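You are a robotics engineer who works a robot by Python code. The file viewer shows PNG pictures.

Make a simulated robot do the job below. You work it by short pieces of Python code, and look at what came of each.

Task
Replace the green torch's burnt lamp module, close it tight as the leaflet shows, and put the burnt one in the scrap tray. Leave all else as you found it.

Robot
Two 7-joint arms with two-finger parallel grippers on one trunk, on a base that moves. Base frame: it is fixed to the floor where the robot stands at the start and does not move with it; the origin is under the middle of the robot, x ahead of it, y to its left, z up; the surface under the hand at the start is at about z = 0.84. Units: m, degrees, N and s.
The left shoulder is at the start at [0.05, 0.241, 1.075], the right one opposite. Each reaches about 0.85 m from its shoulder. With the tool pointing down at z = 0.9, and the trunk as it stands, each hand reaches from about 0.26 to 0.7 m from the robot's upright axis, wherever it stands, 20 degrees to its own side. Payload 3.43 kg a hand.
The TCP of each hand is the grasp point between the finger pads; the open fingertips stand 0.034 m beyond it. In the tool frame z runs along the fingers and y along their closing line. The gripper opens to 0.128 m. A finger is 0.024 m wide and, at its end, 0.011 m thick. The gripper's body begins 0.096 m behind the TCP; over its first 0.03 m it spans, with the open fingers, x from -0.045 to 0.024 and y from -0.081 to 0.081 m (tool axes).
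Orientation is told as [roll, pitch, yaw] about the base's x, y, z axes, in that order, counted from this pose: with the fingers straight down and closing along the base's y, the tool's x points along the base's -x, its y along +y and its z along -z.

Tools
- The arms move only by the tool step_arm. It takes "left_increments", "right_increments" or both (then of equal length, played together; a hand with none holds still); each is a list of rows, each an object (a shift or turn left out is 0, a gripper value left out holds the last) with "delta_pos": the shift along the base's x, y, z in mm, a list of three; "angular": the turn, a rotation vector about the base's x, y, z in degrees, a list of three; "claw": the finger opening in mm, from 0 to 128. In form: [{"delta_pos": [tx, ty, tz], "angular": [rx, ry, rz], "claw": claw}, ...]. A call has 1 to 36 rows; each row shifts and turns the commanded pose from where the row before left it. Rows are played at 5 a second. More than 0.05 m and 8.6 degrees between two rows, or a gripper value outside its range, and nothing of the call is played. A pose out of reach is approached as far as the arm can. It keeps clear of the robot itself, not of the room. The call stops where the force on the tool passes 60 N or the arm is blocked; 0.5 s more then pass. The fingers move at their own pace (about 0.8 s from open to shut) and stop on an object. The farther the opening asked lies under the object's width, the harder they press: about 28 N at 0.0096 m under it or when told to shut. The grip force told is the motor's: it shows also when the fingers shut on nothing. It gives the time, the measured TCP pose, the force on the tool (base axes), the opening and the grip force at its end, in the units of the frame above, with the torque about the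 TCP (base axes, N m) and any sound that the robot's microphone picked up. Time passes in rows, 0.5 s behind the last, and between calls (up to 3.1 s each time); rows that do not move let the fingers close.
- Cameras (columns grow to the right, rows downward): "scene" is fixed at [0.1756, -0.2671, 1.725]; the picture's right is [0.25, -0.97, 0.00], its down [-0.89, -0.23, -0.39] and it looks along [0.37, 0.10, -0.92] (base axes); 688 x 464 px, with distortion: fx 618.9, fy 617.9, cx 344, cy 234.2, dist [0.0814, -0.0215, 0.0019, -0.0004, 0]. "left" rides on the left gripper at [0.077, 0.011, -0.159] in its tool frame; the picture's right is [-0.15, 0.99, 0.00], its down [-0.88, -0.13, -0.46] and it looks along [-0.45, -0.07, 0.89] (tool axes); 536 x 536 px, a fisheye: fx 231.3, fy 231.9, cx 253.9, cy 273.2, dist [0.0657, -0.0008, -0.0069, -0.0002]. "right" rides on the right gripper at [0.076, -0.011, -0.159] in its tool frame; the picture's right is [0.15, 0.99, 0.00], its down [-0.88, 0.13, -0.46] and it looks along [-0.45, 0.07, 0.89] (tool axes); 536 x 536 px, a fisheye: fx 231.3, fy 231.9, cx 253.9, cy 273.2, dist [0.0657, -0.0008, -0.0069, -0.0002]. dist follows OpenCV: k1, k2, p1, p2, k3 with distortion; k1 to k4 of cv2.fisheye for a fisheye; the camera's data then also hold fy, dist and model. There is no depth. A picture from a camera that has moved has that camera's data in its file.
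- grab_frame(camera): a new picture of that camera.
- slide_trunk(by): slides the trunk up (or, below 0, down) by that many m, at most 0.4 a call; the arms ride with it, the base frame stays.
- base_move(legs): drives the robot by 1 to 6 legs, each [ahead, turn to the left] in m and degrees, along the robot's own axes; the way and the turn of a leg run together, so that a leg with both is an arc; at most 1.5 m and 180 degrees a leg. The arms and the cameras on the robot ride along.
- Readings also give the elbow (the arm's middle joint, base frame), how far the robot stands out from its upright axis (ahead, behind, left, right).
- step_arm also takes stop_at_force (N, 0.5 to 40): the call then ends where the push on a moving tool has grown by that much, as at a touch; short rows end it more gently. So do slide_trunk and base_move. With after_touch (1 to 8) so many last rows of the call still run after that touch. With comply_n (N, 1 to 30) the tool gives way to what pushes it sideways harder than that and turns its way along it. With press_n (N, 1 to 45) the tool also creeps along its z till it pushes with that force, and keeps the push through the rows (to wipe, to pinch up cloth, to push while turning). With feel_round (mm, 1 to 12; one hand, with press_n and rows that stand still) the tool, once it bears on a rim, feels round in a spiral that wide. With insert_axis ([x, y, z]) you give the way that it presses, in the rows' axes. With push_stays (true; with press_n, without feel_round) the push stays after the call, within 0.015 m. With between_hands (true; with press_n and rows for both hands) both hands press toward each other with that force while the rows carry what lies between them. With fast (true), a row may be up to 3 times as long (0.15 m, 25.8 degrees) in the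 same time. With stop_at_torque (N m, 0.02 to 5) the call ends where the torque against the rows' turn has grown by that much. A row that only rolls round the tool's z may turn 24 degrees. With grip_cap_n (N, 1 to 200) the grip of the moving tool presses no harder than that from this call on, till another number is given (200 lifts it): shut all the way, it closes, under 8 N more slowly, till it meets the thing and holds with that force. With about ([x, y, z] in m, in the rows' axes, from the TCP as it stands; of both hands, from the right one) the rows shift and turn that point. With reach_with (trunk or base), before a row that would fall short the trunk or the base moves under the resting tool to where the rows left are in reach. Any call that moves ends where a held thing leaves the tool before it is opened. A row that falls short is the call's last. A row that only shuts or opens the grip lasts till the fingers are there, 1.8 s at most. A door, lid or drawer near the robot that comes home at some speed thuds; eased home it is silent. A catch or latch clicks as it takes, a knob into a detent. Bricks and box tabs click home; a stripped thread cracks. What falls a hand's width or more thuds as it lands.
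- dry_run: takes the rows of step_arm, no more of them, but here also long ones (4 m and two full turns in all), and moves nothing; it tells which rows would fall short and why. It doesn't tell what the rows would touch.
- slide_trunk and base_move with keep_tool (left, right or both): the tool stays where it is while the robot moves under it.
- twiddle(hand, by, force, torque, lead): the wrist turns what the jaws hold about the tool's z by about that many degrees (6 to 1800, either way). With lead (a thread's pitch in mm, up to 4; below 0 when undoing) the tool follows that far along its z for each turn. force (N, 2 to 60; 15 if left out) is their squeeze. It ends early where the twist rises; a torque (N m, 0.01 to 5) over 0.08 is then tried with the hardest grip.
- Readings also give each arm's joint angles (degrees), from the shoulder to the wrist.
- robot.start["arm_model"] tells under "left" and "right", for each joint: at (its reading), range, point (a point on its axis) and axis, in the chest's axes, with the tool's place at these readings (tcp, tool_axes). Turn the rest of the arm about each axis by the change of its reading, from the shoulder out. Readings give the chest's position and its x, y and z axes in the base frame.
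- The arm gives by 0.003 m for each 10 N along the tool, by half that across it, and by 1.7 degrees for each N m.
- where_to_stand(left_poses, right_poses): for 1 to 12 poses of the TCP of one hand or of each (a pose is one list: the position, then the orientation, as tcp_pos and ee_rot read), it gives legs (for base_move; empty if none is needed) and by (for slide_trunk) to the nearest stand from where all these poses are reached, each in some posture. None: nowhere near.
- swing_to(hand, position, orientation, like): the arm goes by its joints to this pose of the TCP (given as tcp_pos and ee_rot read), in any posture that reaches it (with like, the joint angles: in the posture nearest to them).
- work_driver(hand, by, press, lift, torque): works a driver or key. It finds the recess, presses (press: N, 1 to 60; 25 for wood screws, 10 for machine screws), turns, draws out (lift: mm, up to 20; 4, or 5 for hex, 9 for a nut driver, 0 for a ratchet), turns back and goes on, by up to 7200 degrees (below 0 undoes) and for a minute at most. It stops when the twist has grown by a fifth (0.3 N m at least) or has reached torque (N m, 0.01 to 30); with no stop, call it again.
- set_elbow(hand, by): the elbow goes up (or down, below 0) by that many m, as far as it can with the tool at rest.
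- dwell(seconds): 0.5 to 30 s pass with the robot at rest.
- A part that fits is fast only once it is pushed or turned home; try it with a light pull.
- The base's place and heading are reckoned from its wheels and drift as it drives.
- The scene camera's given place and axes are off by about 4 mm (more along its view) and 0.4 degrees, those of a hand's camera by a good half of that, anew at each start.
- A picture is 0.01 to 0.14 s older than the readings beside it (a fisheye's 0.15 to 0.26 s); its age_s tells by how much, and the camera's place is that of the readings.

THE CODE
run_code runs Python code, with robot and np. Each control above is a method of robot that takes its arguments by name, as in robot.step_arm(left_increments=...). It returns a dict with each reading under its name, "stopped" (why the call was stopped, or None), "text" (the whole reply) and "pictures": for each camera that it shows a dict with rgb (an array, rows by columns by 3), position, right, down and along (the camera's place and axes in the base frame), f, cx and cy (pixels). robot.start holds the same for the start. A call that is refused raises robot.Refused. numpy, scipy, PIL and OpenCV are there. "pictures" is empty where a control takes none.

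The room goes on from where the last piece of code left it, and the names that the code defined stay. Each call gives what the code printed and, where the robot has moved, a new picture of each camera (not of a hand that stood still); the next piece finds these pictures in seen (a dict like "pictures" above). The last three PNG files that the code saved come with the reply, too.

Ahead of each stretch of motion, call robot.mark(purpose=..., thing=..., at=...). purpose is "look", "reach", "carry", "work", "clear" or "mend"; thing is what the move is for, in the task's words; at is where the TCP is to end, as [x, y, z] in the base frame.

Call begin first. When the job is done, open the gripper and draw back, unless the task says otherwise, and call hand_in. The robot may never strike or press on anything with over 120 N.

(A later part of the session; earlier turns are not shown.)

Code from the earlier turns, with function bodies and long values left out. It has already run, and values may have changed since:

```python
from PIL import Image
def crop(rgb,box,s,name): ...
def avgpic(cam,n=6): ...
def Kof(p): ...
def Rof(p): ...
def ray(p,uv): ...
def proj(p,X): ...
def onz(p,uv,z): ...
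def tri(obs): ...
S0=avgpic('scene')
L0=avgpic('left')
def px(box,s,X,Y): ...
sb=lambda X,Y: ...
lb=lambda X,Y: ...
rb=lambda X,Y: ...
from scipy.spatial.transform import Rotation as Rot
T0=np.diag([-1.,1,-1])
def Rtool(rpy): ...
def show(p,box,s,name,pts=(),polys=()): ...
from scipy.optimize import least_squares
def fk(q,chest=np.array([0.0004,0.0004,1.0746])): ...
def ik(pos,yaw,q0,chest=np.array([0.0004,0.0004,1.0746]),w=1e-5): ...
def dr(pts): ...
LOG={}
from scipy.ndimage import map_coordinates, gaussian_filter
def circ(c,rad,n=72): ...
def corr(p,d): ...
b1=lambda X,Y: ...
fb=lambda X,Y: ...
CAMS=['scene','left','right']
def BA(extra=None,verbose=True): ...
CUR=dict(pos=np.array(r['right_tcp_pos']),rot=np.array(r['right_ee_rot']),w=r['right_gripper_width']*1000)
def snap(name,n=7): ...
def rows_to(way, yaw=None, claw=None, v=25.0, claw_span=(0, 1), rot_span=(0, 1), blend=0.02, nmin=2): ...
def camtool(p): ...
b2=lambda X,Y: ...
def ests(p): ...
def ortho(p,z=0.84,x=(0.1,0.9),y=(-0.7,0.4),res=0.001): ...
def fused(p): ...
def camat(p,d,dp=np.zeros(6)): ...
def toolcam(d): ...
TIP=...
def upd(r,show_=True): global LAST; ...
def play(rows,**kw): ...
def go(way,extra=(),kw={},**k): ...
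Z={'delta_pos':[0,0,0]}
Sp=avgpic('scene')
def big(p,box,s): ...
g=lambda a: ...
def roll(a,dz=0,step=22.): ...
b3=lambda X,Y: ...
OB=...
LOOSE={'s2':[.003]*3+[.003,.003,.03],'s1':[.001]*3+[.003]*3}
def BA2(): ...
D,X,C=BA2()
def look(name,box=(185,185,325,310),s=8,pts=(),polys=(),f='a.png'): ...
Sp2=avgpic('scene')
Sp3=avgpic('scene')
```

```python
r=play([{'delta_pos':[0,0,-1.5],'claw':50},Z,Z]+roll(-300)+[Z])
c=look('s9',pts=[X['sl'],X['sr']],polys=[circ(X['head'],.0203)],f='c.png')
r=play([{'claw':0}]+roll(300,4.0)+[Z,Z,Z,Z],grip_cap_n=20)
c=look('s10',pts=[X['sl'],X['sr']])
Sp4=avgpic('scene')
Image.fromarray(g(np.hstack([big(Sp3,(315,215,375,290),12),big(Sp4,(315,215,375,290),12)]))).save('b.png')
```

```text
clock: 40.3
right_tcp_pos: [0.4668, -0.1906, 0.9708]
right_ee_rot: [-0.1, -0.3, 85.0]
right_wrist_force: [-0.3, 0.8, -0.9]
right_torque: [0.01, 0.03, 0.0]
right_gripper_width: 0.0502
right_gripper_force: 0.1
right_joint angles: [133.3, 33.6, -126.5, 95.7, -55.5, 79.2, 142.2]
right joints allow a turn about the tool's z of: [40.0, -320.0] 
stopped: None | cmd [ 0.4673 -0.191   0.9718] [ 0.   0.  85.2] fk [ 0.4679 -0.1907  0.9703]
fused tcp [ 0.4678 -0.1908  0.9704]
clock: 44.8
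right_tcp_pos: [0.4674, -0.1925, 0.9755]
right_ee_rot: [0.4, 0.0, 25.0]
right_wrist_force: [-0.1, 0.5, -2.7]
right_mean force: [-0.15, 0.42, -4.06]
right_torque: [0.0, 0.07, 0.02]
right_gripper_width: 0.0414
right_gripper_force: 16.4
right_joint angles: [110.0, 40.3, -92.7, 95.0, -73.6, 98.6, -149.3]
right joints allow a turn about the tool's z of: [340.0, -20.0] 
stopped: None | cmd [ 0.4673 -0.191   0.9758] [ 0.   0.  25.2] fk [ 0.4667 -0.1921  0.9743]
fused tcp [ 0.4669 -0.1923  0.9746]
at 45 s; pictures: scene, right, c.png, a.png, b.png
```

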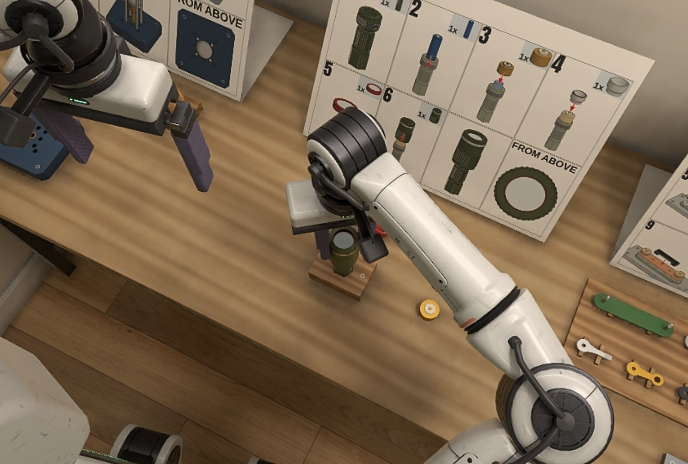

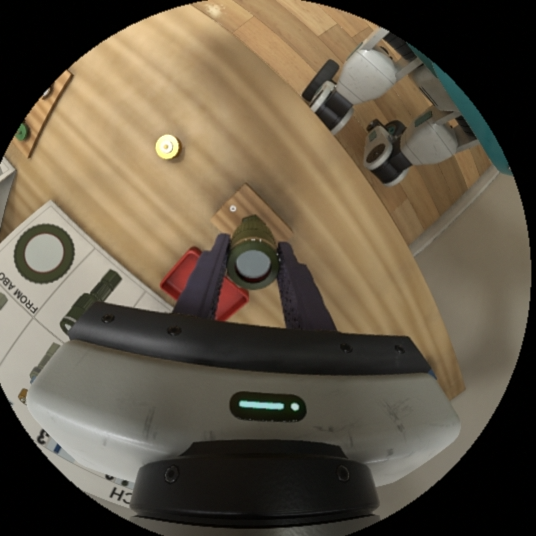

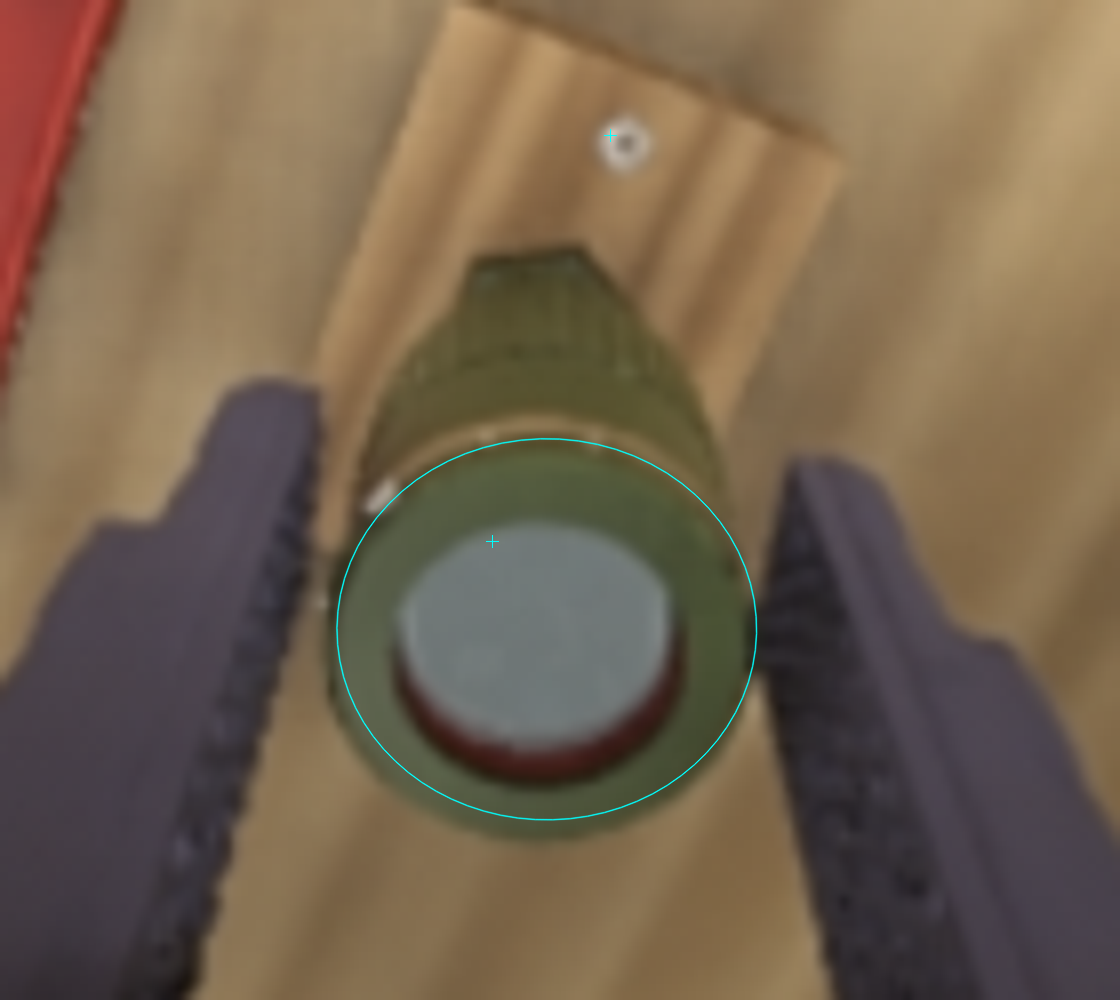

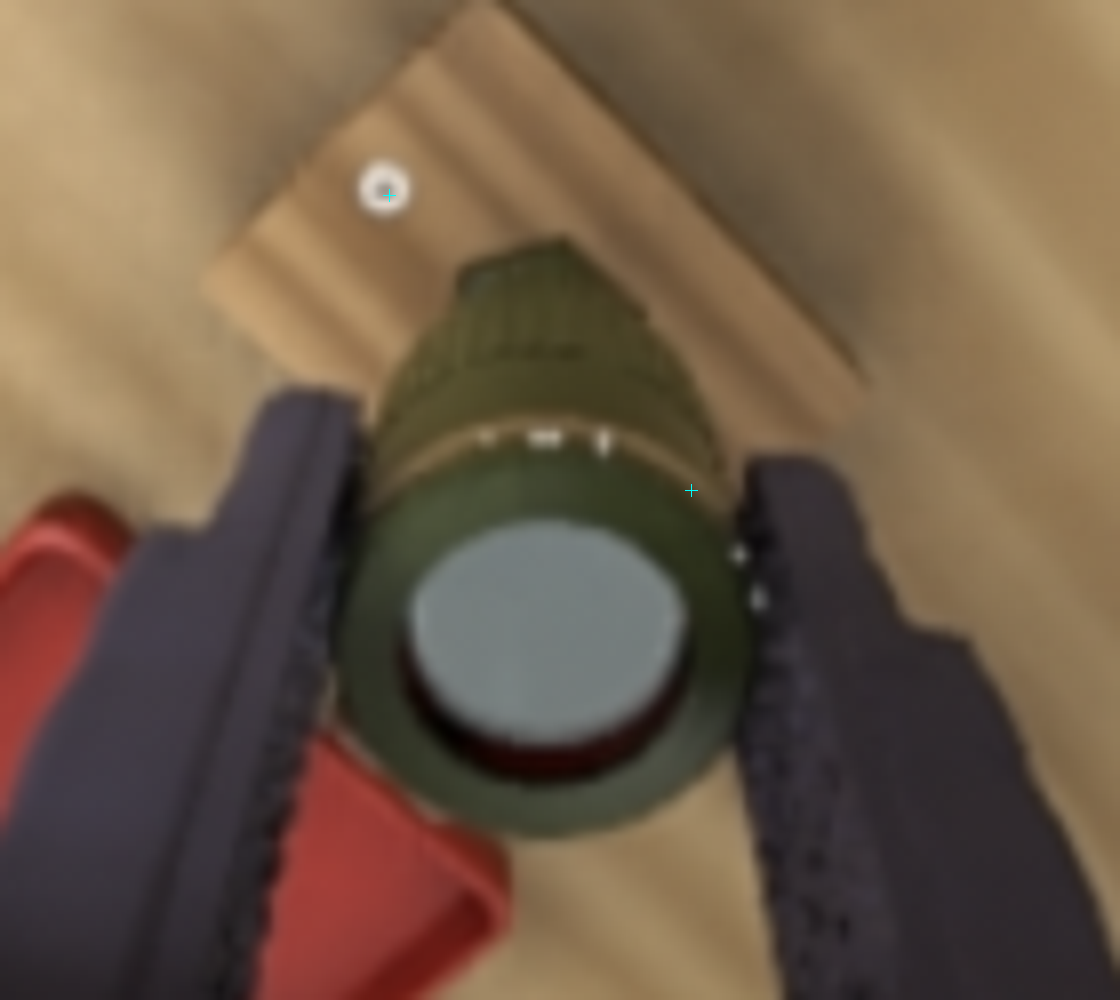

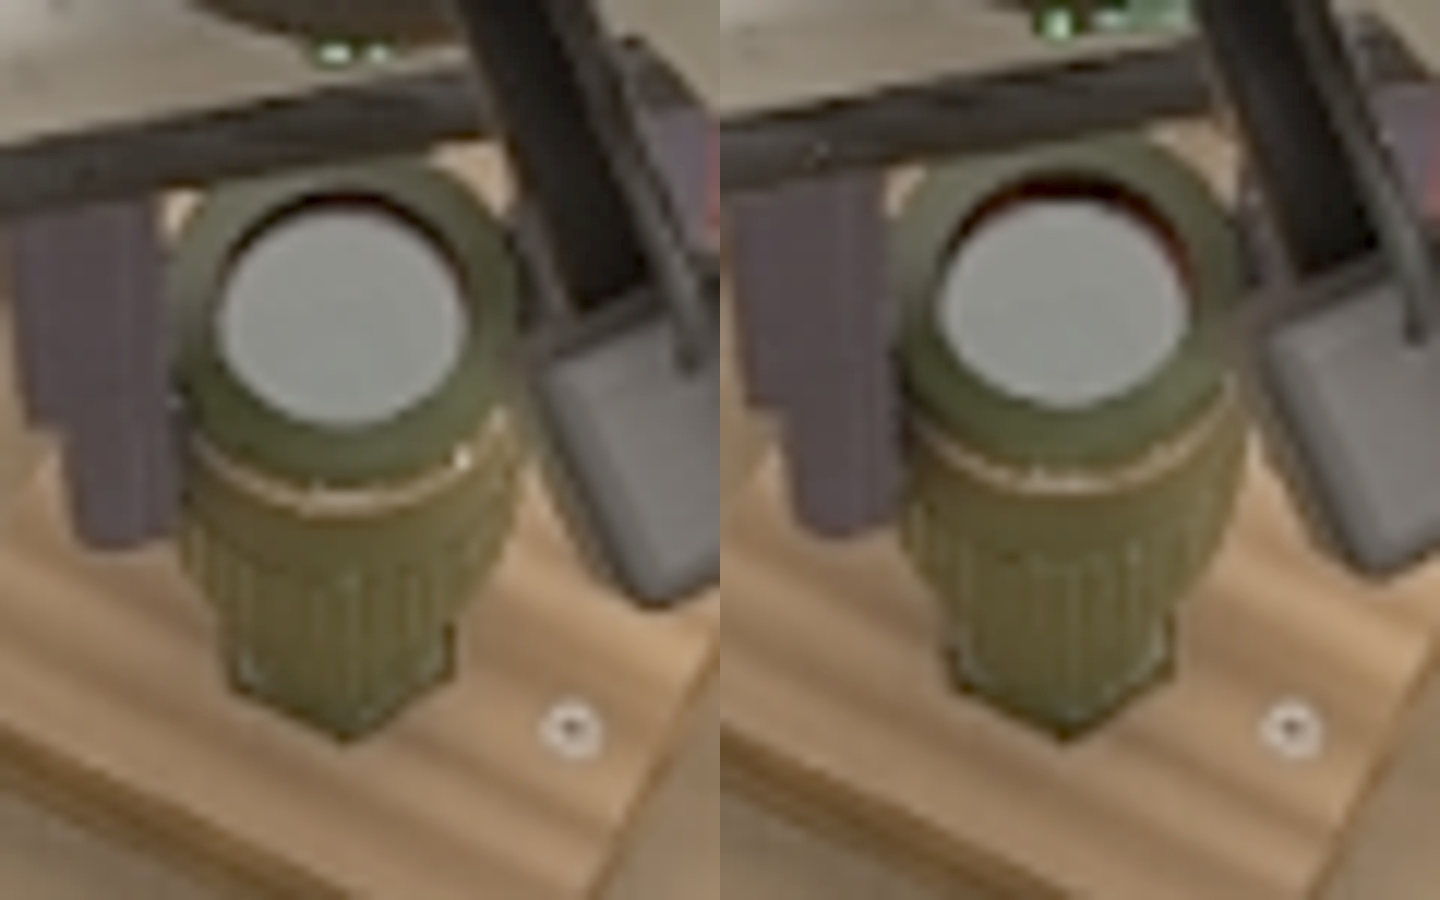

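```python
r=play([{'delta_pos':[0,0,-2.7]},{'claw':50}]+roll(-300)+[{'claw':0}],grip_cap_n=20)
r=play(roll(300,3.0)+[Z,Z,Z,Z])
c=look('s11',pts=[X['sl'],X['sr']])
Sp5=avgpic('scene')
Image.fromarray(g(np.hstack([big(Sp4,(315,215,375,290),12),big(Sp5,(315,215,375,290),12)]))).save('b.png')
def grayext(p):
    col=p['rgb'][238:292,251:256,2].astype(float).mean(1);hi=np.median(col[18:32]);col=np.clip((col-45)/(hi-45),0,1);return col[6:46].sum().round(2)
print([(k,grayext(LOG[k])) for k in ('s4','s6','s8','s10','s11')])
```

```text
clock: 49.9
right_tcp_pos: [0.4679, -0.1931, 0.9721]
right_ee_rot: [0.1, -0.3, 85.2]
right_wrist_force: [-0.1, 0.2, 2.0]
right_torque: [0.03, -0.03, 0.01]
right_gripper_width: 0.0414
right_gripper_force: 18.6
right_joint angles: [133.3, 33.7, -126.3, 95.4, -55.4, 79.6, 141.6]
right joints allow a turn about the tool's z of: [40.0, -320.0] 
stopped: None | cmd [ 0.4673 -0.191   0.9731] [ 0.   0.  85.2] fk [ 0.467  -0.1926  0.9727]
clock: 53.8
right_tcp_pos: [0.4663, -0.1933, 0.9747]
right_ee_rot: [0.0, -0.1, 25.0]
right_wrist_force: [-0.1, -0.3, -2.4]
right_mean force: [-0.48, 0.18, -2.38]
right_torque: [0.0, 0.01, 0.03]
right_gripper_width: 0.0413
right_gripper_force: 18.7
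right_joint angles: [109.4, 40.4, -92.0, 95.4, -74.2, 98.9, -149.0]
right joints allow a turn about the tool's z of: [340.0, -20.0] 
stopped: None | cmd [ 0.4673 -0.191   0.9761] [ 0.   0.  25.2] fk [ 0.4669 -0.1922  0.9746]
fused tcp [ 0.4668 -0.1926  0.9745]
[('s4', np.float64(28.9)), ('s6', np.float64(28.33)), ('s8', np.float64(28.13)), ('s10', np.float64(27.01)), ('s11', np.float64(25.67))]
at 54 s; pictures: scene, a.png, b.png
```

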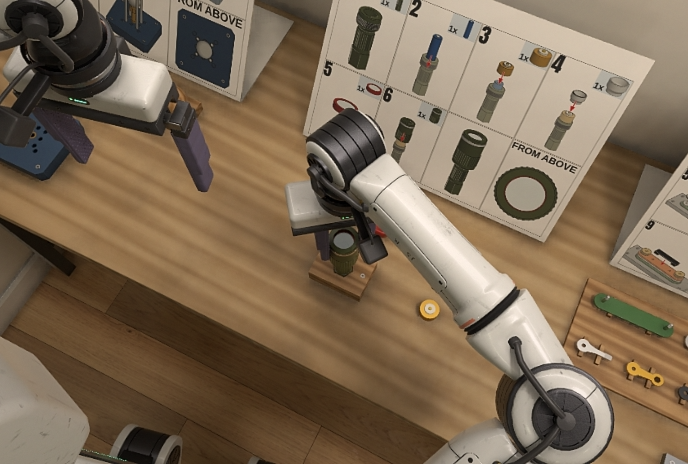

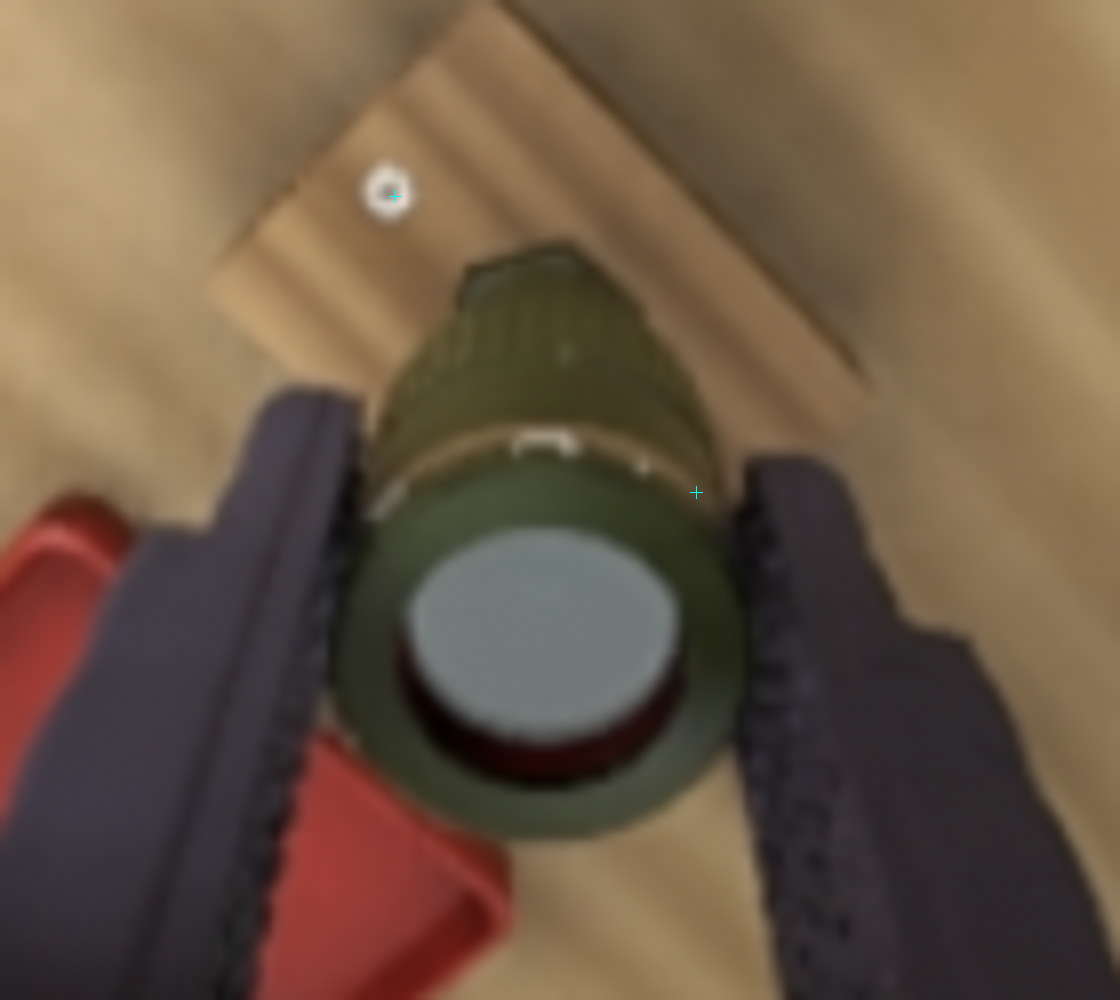

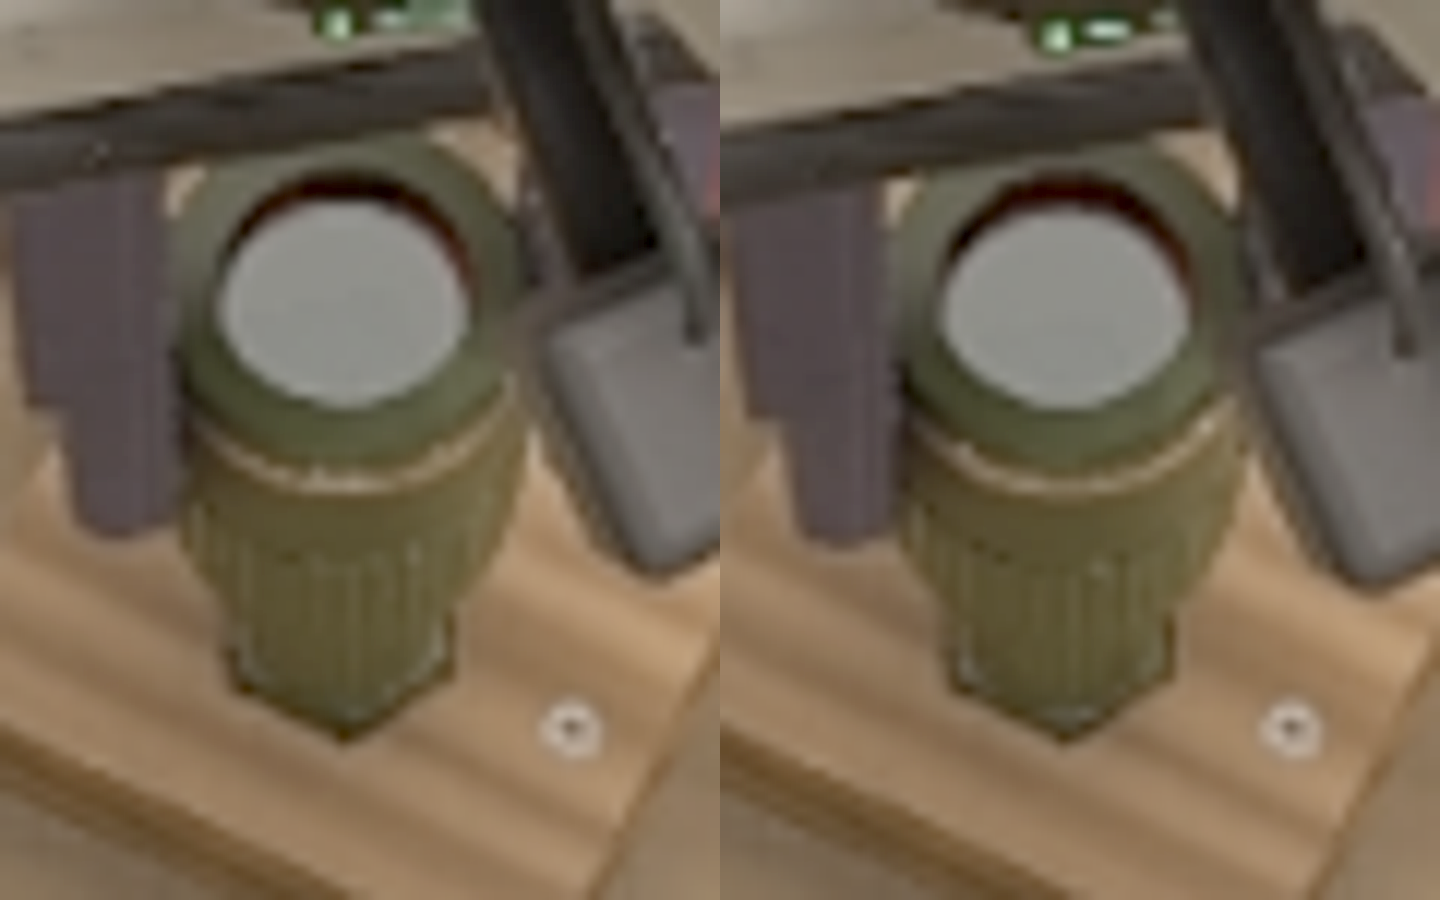

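```python
r=play([{'delta_pos':[0,.5,-1.5]},{'claw':50}]+roll(-300)+[{'claw':0}],grip_cap_n=20)
r=play(roll(300,3.5)+[Z,Z,Z,Z])
c=look('s12',pts=[X['sl'],X['sr']])
Sp6=avgpic('scene')
Image.fromarray(g(np.hstack([big(Sp5,(315,215,375,290),12),big(Sp6,(315,215,375,290),12)]))).save('b.png')
print([(k,grayext(LOG[k])) for k in ('s4','s6','s8','s10','s11','s12')])
```

```text
clock: 58.9
right_tcp_pos: [0.4669, -0.1912, 0.9733]
right_ee_rot: [0.0, -0.2, 85.5]
right_wrist_force: [0.6, -0.7, 0.1]
right_torque: [0.02, 0.01, 0.01]
right_gripper_width: 0.0412
right_gripper_force: 14.4
right_joint angles: [132.9, 33.8, -125.4, 95.3, -55.8, 80.2, 141.9]
right joints allow a turn about the tool's z of: [40.0, -320.0] 
stopped: None | cmd [ 0.4673 -0.1905  0.9746] [ 0.   0.  85.2] fk [ 0.4669 -0.1913  0.9732]
clock: 62.8
right_tcp_pos: [0.467, -0.1903, 0.9754]
right_ee_rot: [0.5, -0.1, 25.0]
right_wrist_force: [0.7, 0.6, -0.7]
right_mean force: [0.03, -0.12, -0.41]
right_torque: [-0.03, 0.0, 0.0]
right_gripper_width: 0.0413
right_gripper_force: 16.4
right_joint angles: [109.0, 40.2, -91.3, 94.9, -74.2, 99.4, -149.2]
right joints allow a turn about the tool's z of: [340.0, -20.0] 
stopped: None | cmd [ 0.4673 -0.1905  0.9781] [ 0.   0.  25.2] fk [ 0.4672 -0.1913  0.9754]
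fused tcp [ 0.4672 -0.1911  0.9755]
[('s4', np.float64(28.9)), ('s6', np.float64(28.33)), ('s8', np.float64(28.13)), ('s10', np.float64(27.01)), ('s11', np.float64(25.67)), ('s12', np.float64(24.75))]
at 63 s; pictures: scene, a.png, b.png
```

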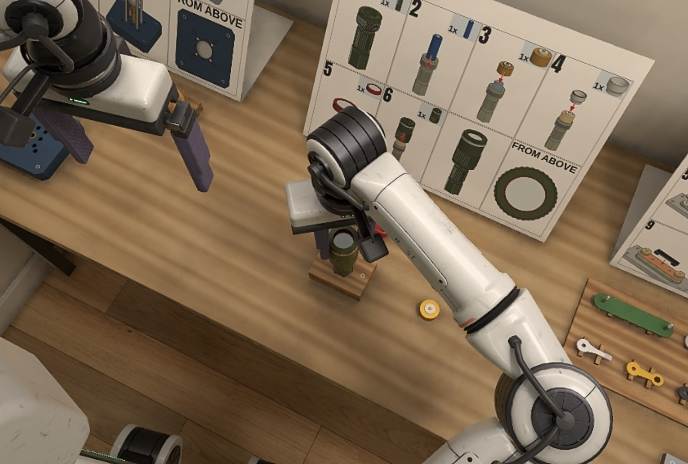

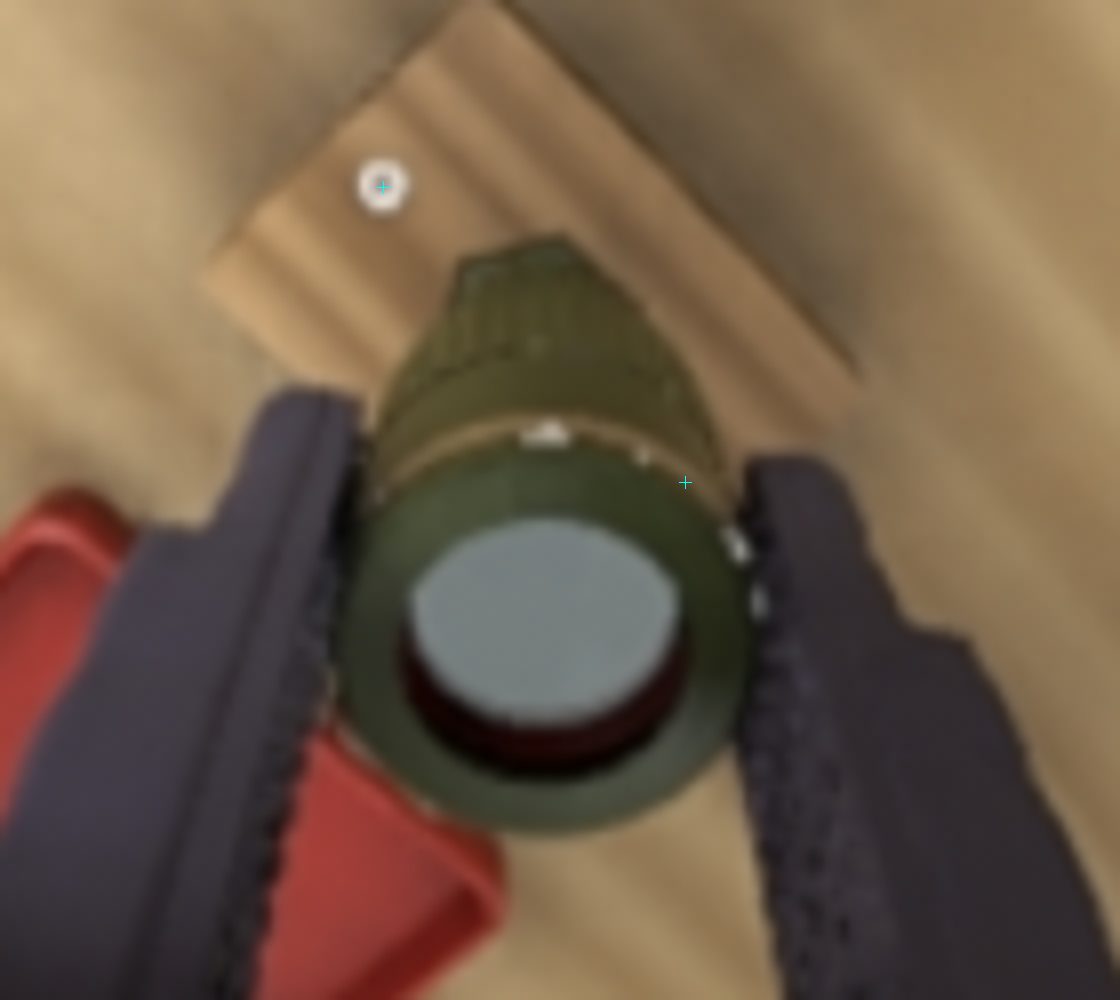

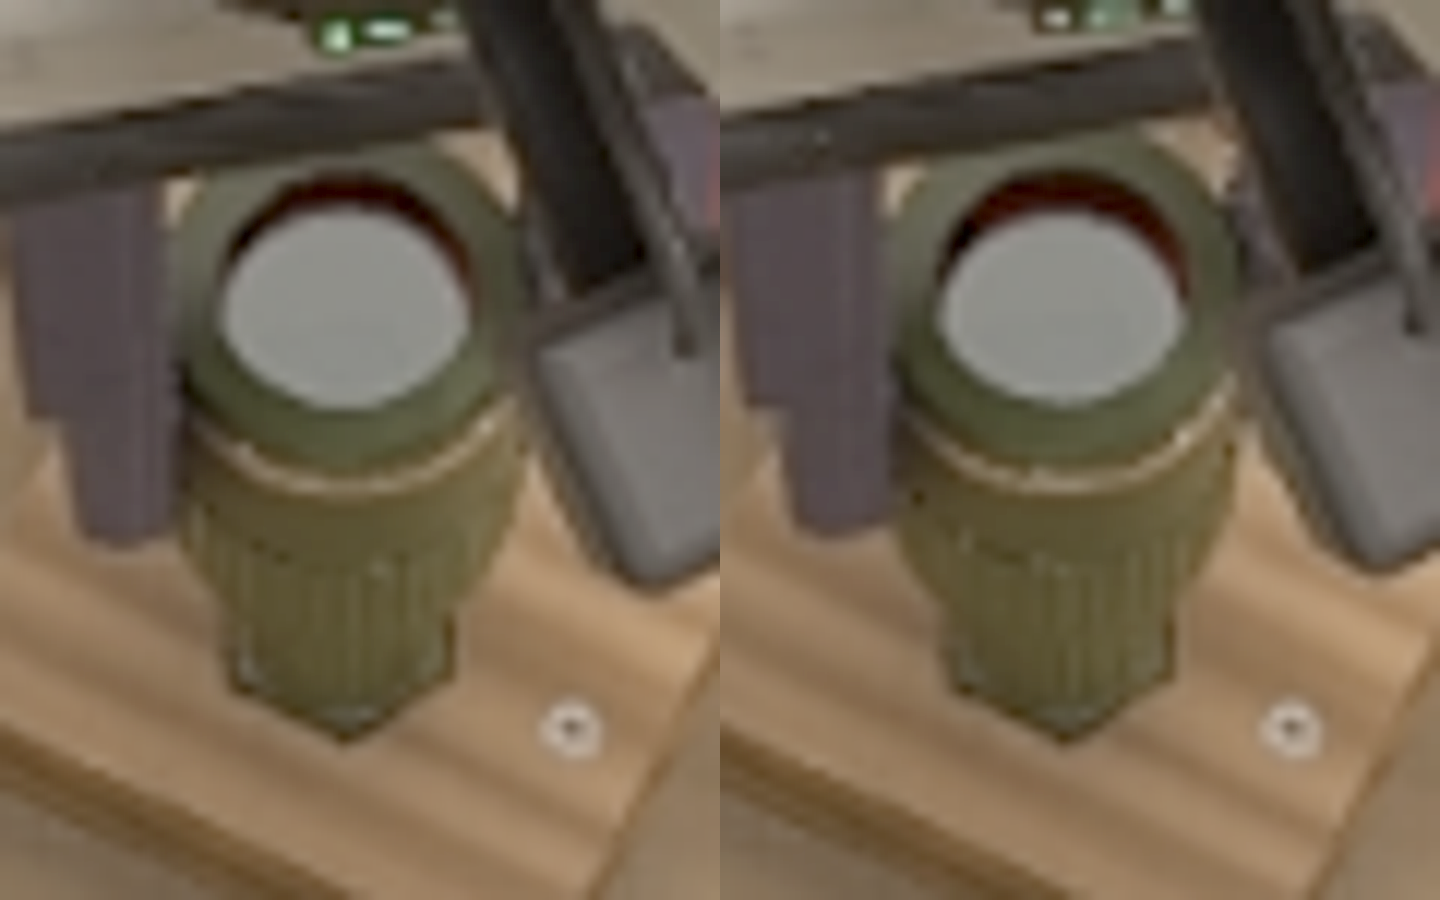

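```python
def sync(c):
    CUR['pos']=c['tcp'].copy();CUR['rot']=Rot.from_matrix(c['Rt']@T0).as_euler('xyz',degrees=True);print('sync',CUR['pos'].round(4),CUR['rot'].round(2))
sync(c);HEAD_OFF=CUR['pos'].copy()
robot.mark(purpose='carry',thing="green torch's head",at=[.4672,-.1911,1.04])
r=play([{'delta_pos':[0,0,5]}]*13+[Z,Z],stop_at_force=1.5)
c=look('s13',box=(185,165,325,290),pts=[X['sl'],X['sr']])
Sp7=avgpic('scene');Lp=avgpic('left')
Image.fromarray(g(np.hstack([big(Sp7,(315,200,375,290),10),big(Lp,(95,205,185,295),10)]))).save('b.png')
```

```text
sync [ 0.4672 -0.1911  0.9755] [ 0.41 -0.05 25.12]
clock: 66.0
right_tcp_pos: [0.4671, -0.191, 1.0415]
right_ee_rot: [0.6, -0.2, 25.0]
right_wrist_force: [1.2, 0.0, 0.1]
right_mean force: [0.12, 0.35, -0.7]
right_torque: [0.02, -0.01, -0.01]
right_gripper_width: 0.0413
right_gripper_force: 16.8
right_joint angles: [115.1, 37.4, -88.9, 88.2, -69.6, 106.2, -151.1]
right joints allow a turn about the tool's z of: [340.0, -20.0] 
stopped: None | cmd [ 0.4672 -0.1911  1.0405] [ 0.4 -0.1 25.1] fk [ 0.4667 -0.1915  1.0419]
fused tcp [ 0.4668 -0.1913  1.0418]
at 66 s; pictures: scene, right, a.png, b.png
```

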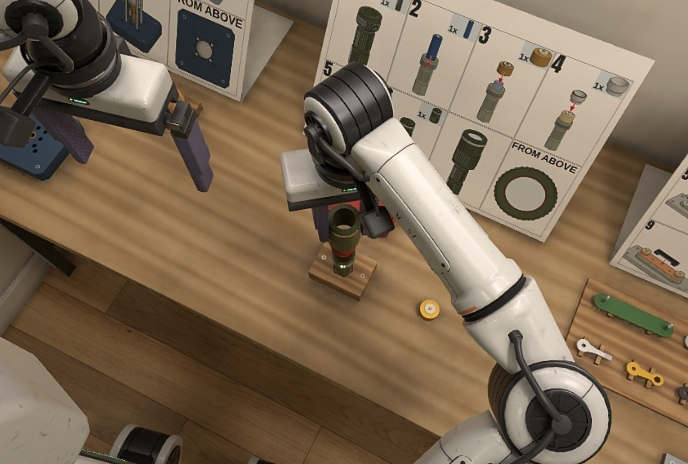

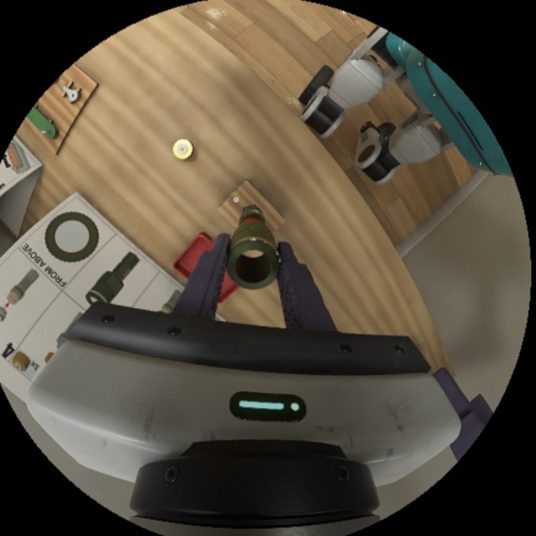

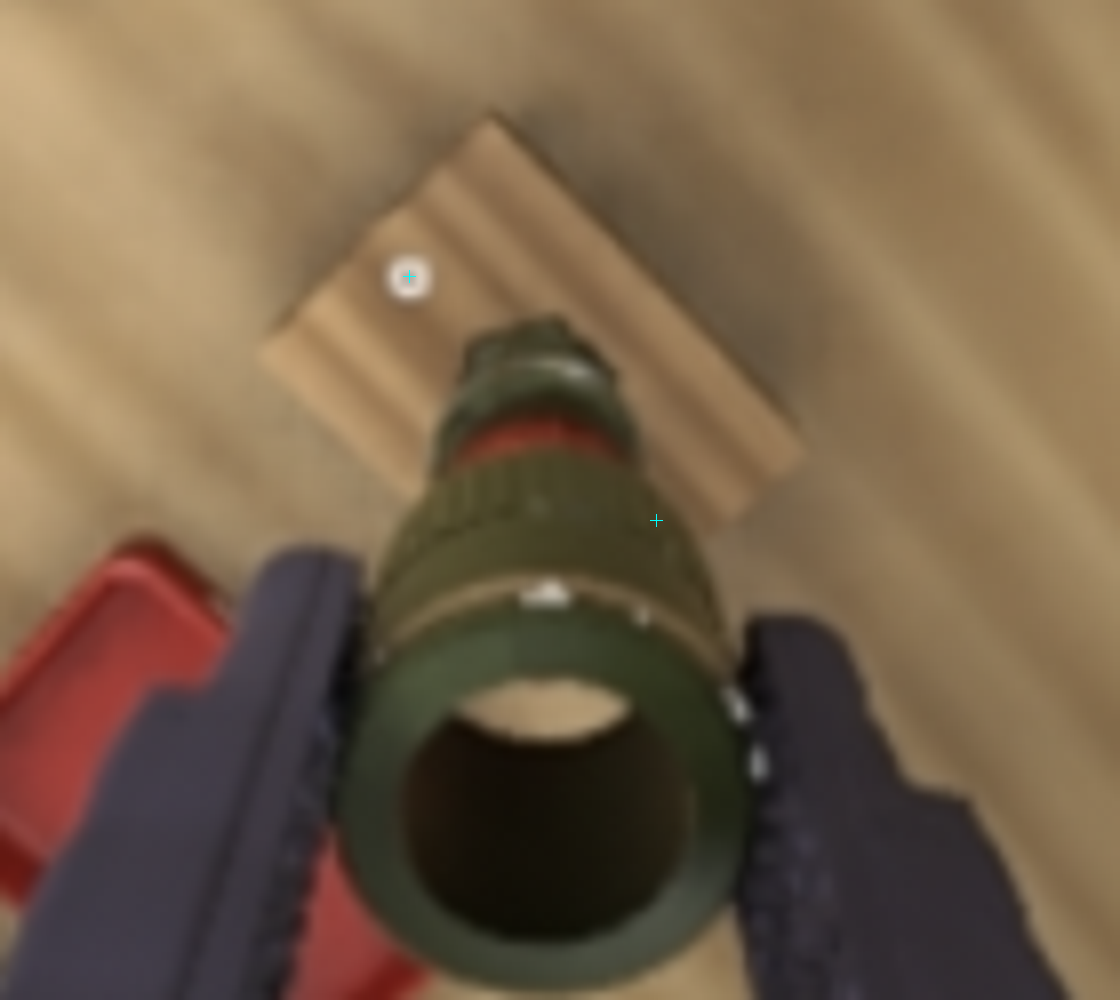

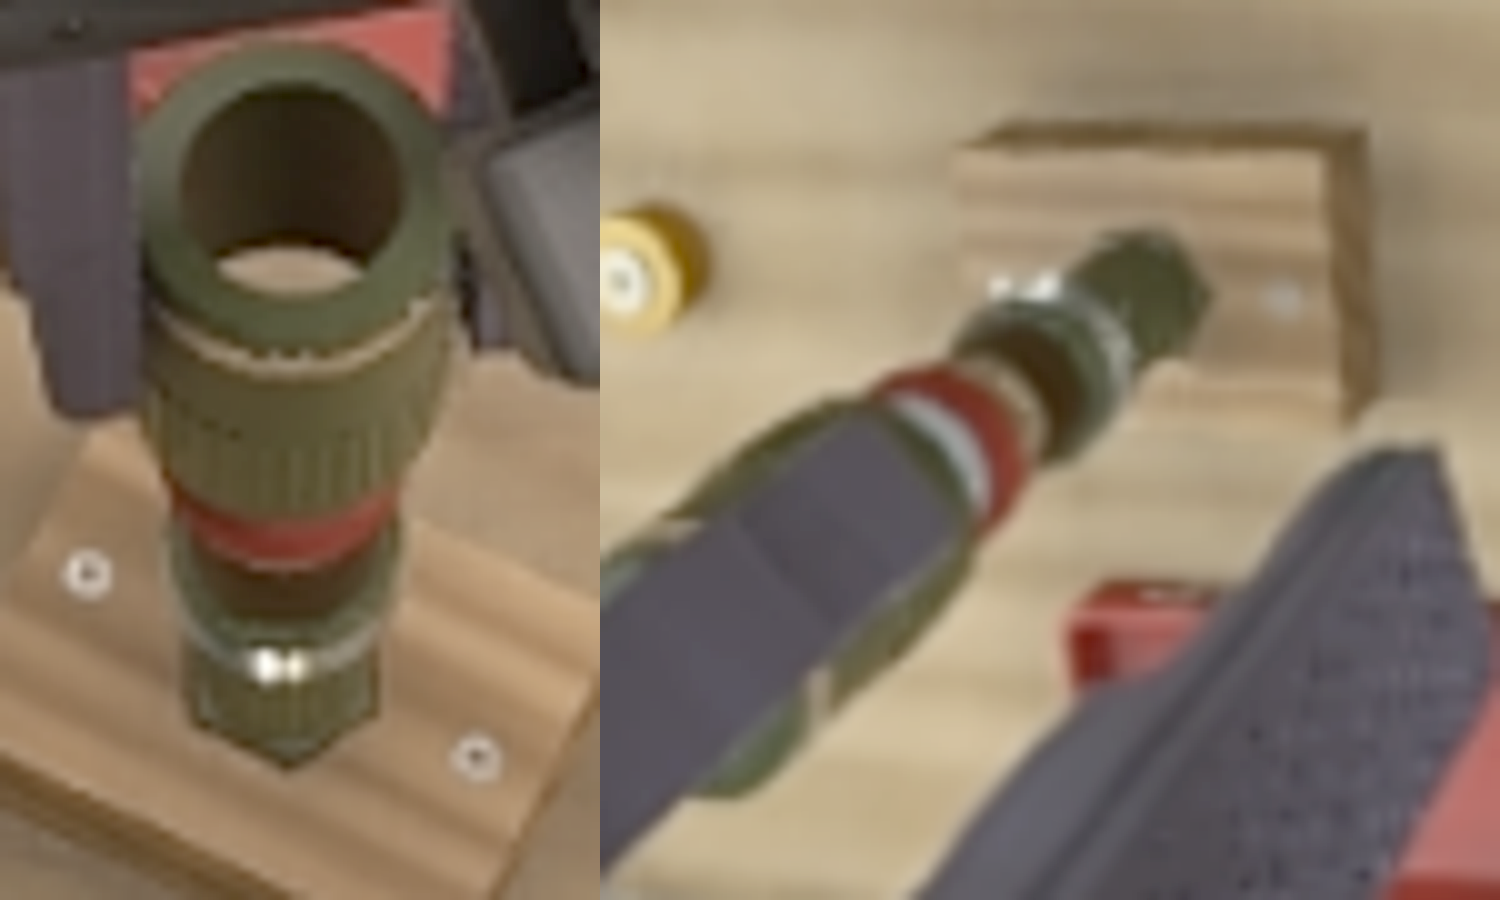

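```python
def edgefit(p,cam,c0,r0,chan,sign,arcs=((0,360),),free='xyr',w=2.0,iters=3,frame=np.eye(3),verbose=True):
    # fit a circle (plane = frame xy) to subpixel edges; sign=+1: value rises outward
    img=chan(p['rgb'].astype(float));c=np.array(c0,float);rad=r0
    ang=np.radians(np.concatenate([np.arange(a,b,5.) for a,b in arcs]))
    U=np.c_[np.cos(ang),np.sin(ang),0*ang]@frame.T;Tn=np.c_[-np.sin(ang),np.cos(ang),0*ang]@frame.T
    for it in range(iters):
        uv=proj(cam,c+rad*U);t=proj(cam,c+rad*U+1e-4*Tn)-uv;n=np.c_[t[:,1],-t[:,0]];n/=np.linalg.norm(n,axis=1)[:,None]
        n*=np.sign(((proj(cam,c+(rad+1e-4)*U)-uv)*n).sum(1))[:,None]
        s=np.arange(-w,w+.01,.1);Q=uv[:,None]+s[None,:,None]*n[:,None]
        f=lambda Q:map_coordinates(img,[Q[...,1],Q[...,0]],order=3)
        G=sign*(f(Q+.5*n[:,None])-f(Q-.5*n[:,None]));Gm=G.max(1);W=np.clip(G-.5*Gm[:,None],0,None)+1e-9
        E=uv+((W*s).sum(1)/W.sum(1))[:,None]*n;wt=np.clip(Gm/np.median(Gm),0,1)
        idx=['xyzr'.index(k) for k in free];v0=np.r_[c,rad]
        def res(x):
            v=v0.copy();v[idx]=x;return ((proj(cam,v[:3]+v[3]*U)-E)*n).sum(1)*wt
        so=least_squares(res,v0[idx],x_scale=.001,loss='soft_l1',f_scale=.2);v0[idx]=so.x;c,rad=v0[:3],v0[3]
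    if verbose:print('fit',c.round(4),round(rad,5),'rms px',np.sqrt(np.mean(so.fun**2)).round(2))
    return c,rad
lum=lambda a:a.mean(2);blue=lambda a:a[...,2];red=lambda a:a[...,0];green=lambda a:a[...,1]
tc=toolcam(D['right']);p=LOG['s13']
ht,hr=edgefit(p,tc,[0,0,-.003],.0141,green,1,arcs=((70,290),),free='xyr')
hb,_=edgefit(p,tc,[ht[0],ht[1],.05],.0208,lambda a:a[...,0]-a[...,1],1,arcs=((-30,31),),free='z',w=4)
show(p,(185,165,325,290),8,'a.png',[],[proj(tc,circ(ht,hr)),proj(tc,circ(hb,.0208)),proj(tc,circ(hb,.018))])
sync(c)
rows=rows_to([(.53,-.37,1.045),(.53,-.37,.905)],yaw=5,v=22,blend=.07)
print(len(rows),robot.dry_run(right_increments=rows)['text'])
```

```text
fit [ 0.0002  0.0002 -0.003 ] 0.01357 rms px 0.14
fit [0.0002 0.0002 0.0555] 0.0208 rms px 0.24
sync [ 0.4668 -0.1913  1.0418] [ 0.52 -0.14 25.08]
14 every row is in reach
at 66 s; pictures: scene, a.png
```

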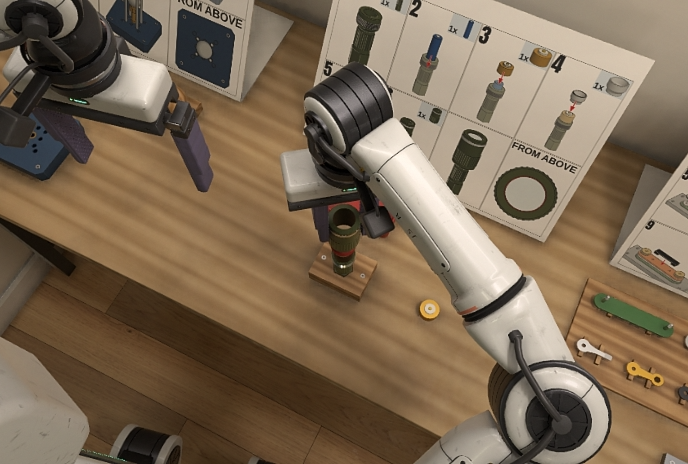

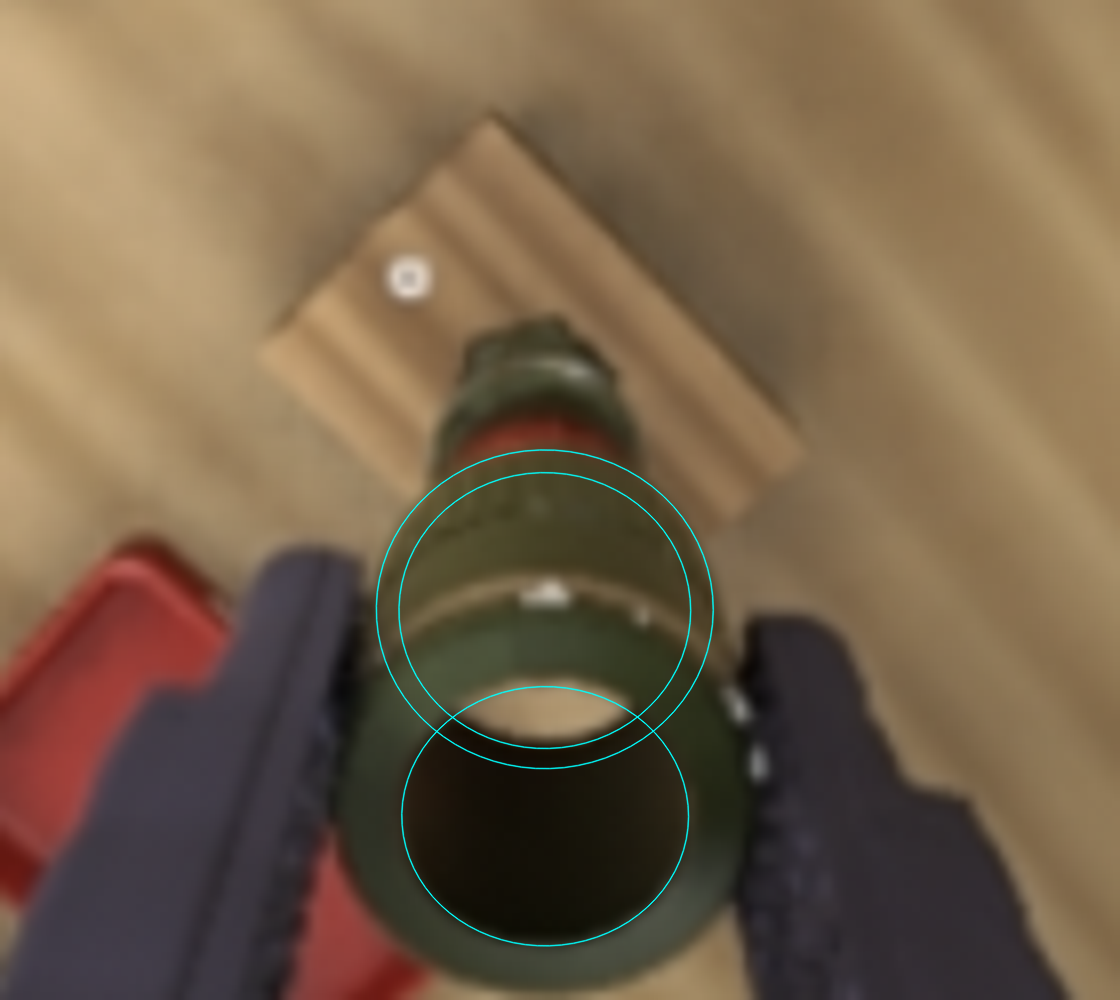

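```python
robot.mark(purpose='carry',thing="green torch's head",at=[.51,-.39,.895])
go([(.51,-.39,1.045),(.51,-.39,.903)],yaw=5,v=22,blend=.07)
r=play([{'delta_pos':[0,0,-1.5]}]*10,stop_at_force=2)
c=look('s14',box=(185,165,325,290));sync(c);HEAD_PARK=CUR['pos'].copy()
S8=avgpic('scene');L8=avgpic('left')
Image.fromarray(g(np.hstack([big(S8,(315,215,375,290),12),big(L8,(110,210,170,270),15)]))).save('b.png')
```

```text
clock: 69.4
right_tcp_pos: [0.5088, -0.3901, 0.9012]
right_ee_rot: [-0.4, -0.2, 5.4]
right_wrist_force: [-0.1, 0.2, -0.8]
right_torque: [0.01, 0.03, -0.04]
right_gripper_width: 0.0413
right_gripper_force: 16.9
right_joint angles: [102.9, 58.0, -97.6, 82.8, -84.3, 94.0, -160.7]
right joints allow a turn about the tool's z of: [330.0, -10.0] 
stopped: None | cmd [ 0.51  -0.39   0.903] [0. 0. 5.] fk [ 0.509  -0.3893  0.9013]
clock: 70.8
right_tcp_pos: [0.5092, -0.3894, 0.8979]
right_ee_rot: [-0.3, -0.2, 5.4]
right_wrist_force: [-0.1, 0.4, -0.9]
right_torque: [0.02, -0.01, 0.0]
right_gripper_width: 0.0413
right_gripper_force: 17.2
right_joint angles: [102.5, 58.0, -97.6, 82.7, -84.4, 93.7, -160.9]
right joints allow a turn about the tool's z of: [330.0, -10.0]
stopped in row 4 (right hand): the force on the tool changed by as much as was asked; the commanded pose now lies on the row's line, as far along as the tool got 
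stopped: stopped in row 4 (right hand): the force on the tool changed by as much as was asked; the commanded pose now lies on the row's line, as far along as the tool got | cmd [ 0.51  -0.39   0.888] [0. 0. 5.] fk [ 0.5093 -0.3895  0.8981]
fused tcp [ 0.5093 -0.3894  0.8981]
sync [ 0.5093 -0.3894  0.8981] [-0.43 -0.29  5.36]
at 71 s; pictures: scene, right, a.png, b.png
```

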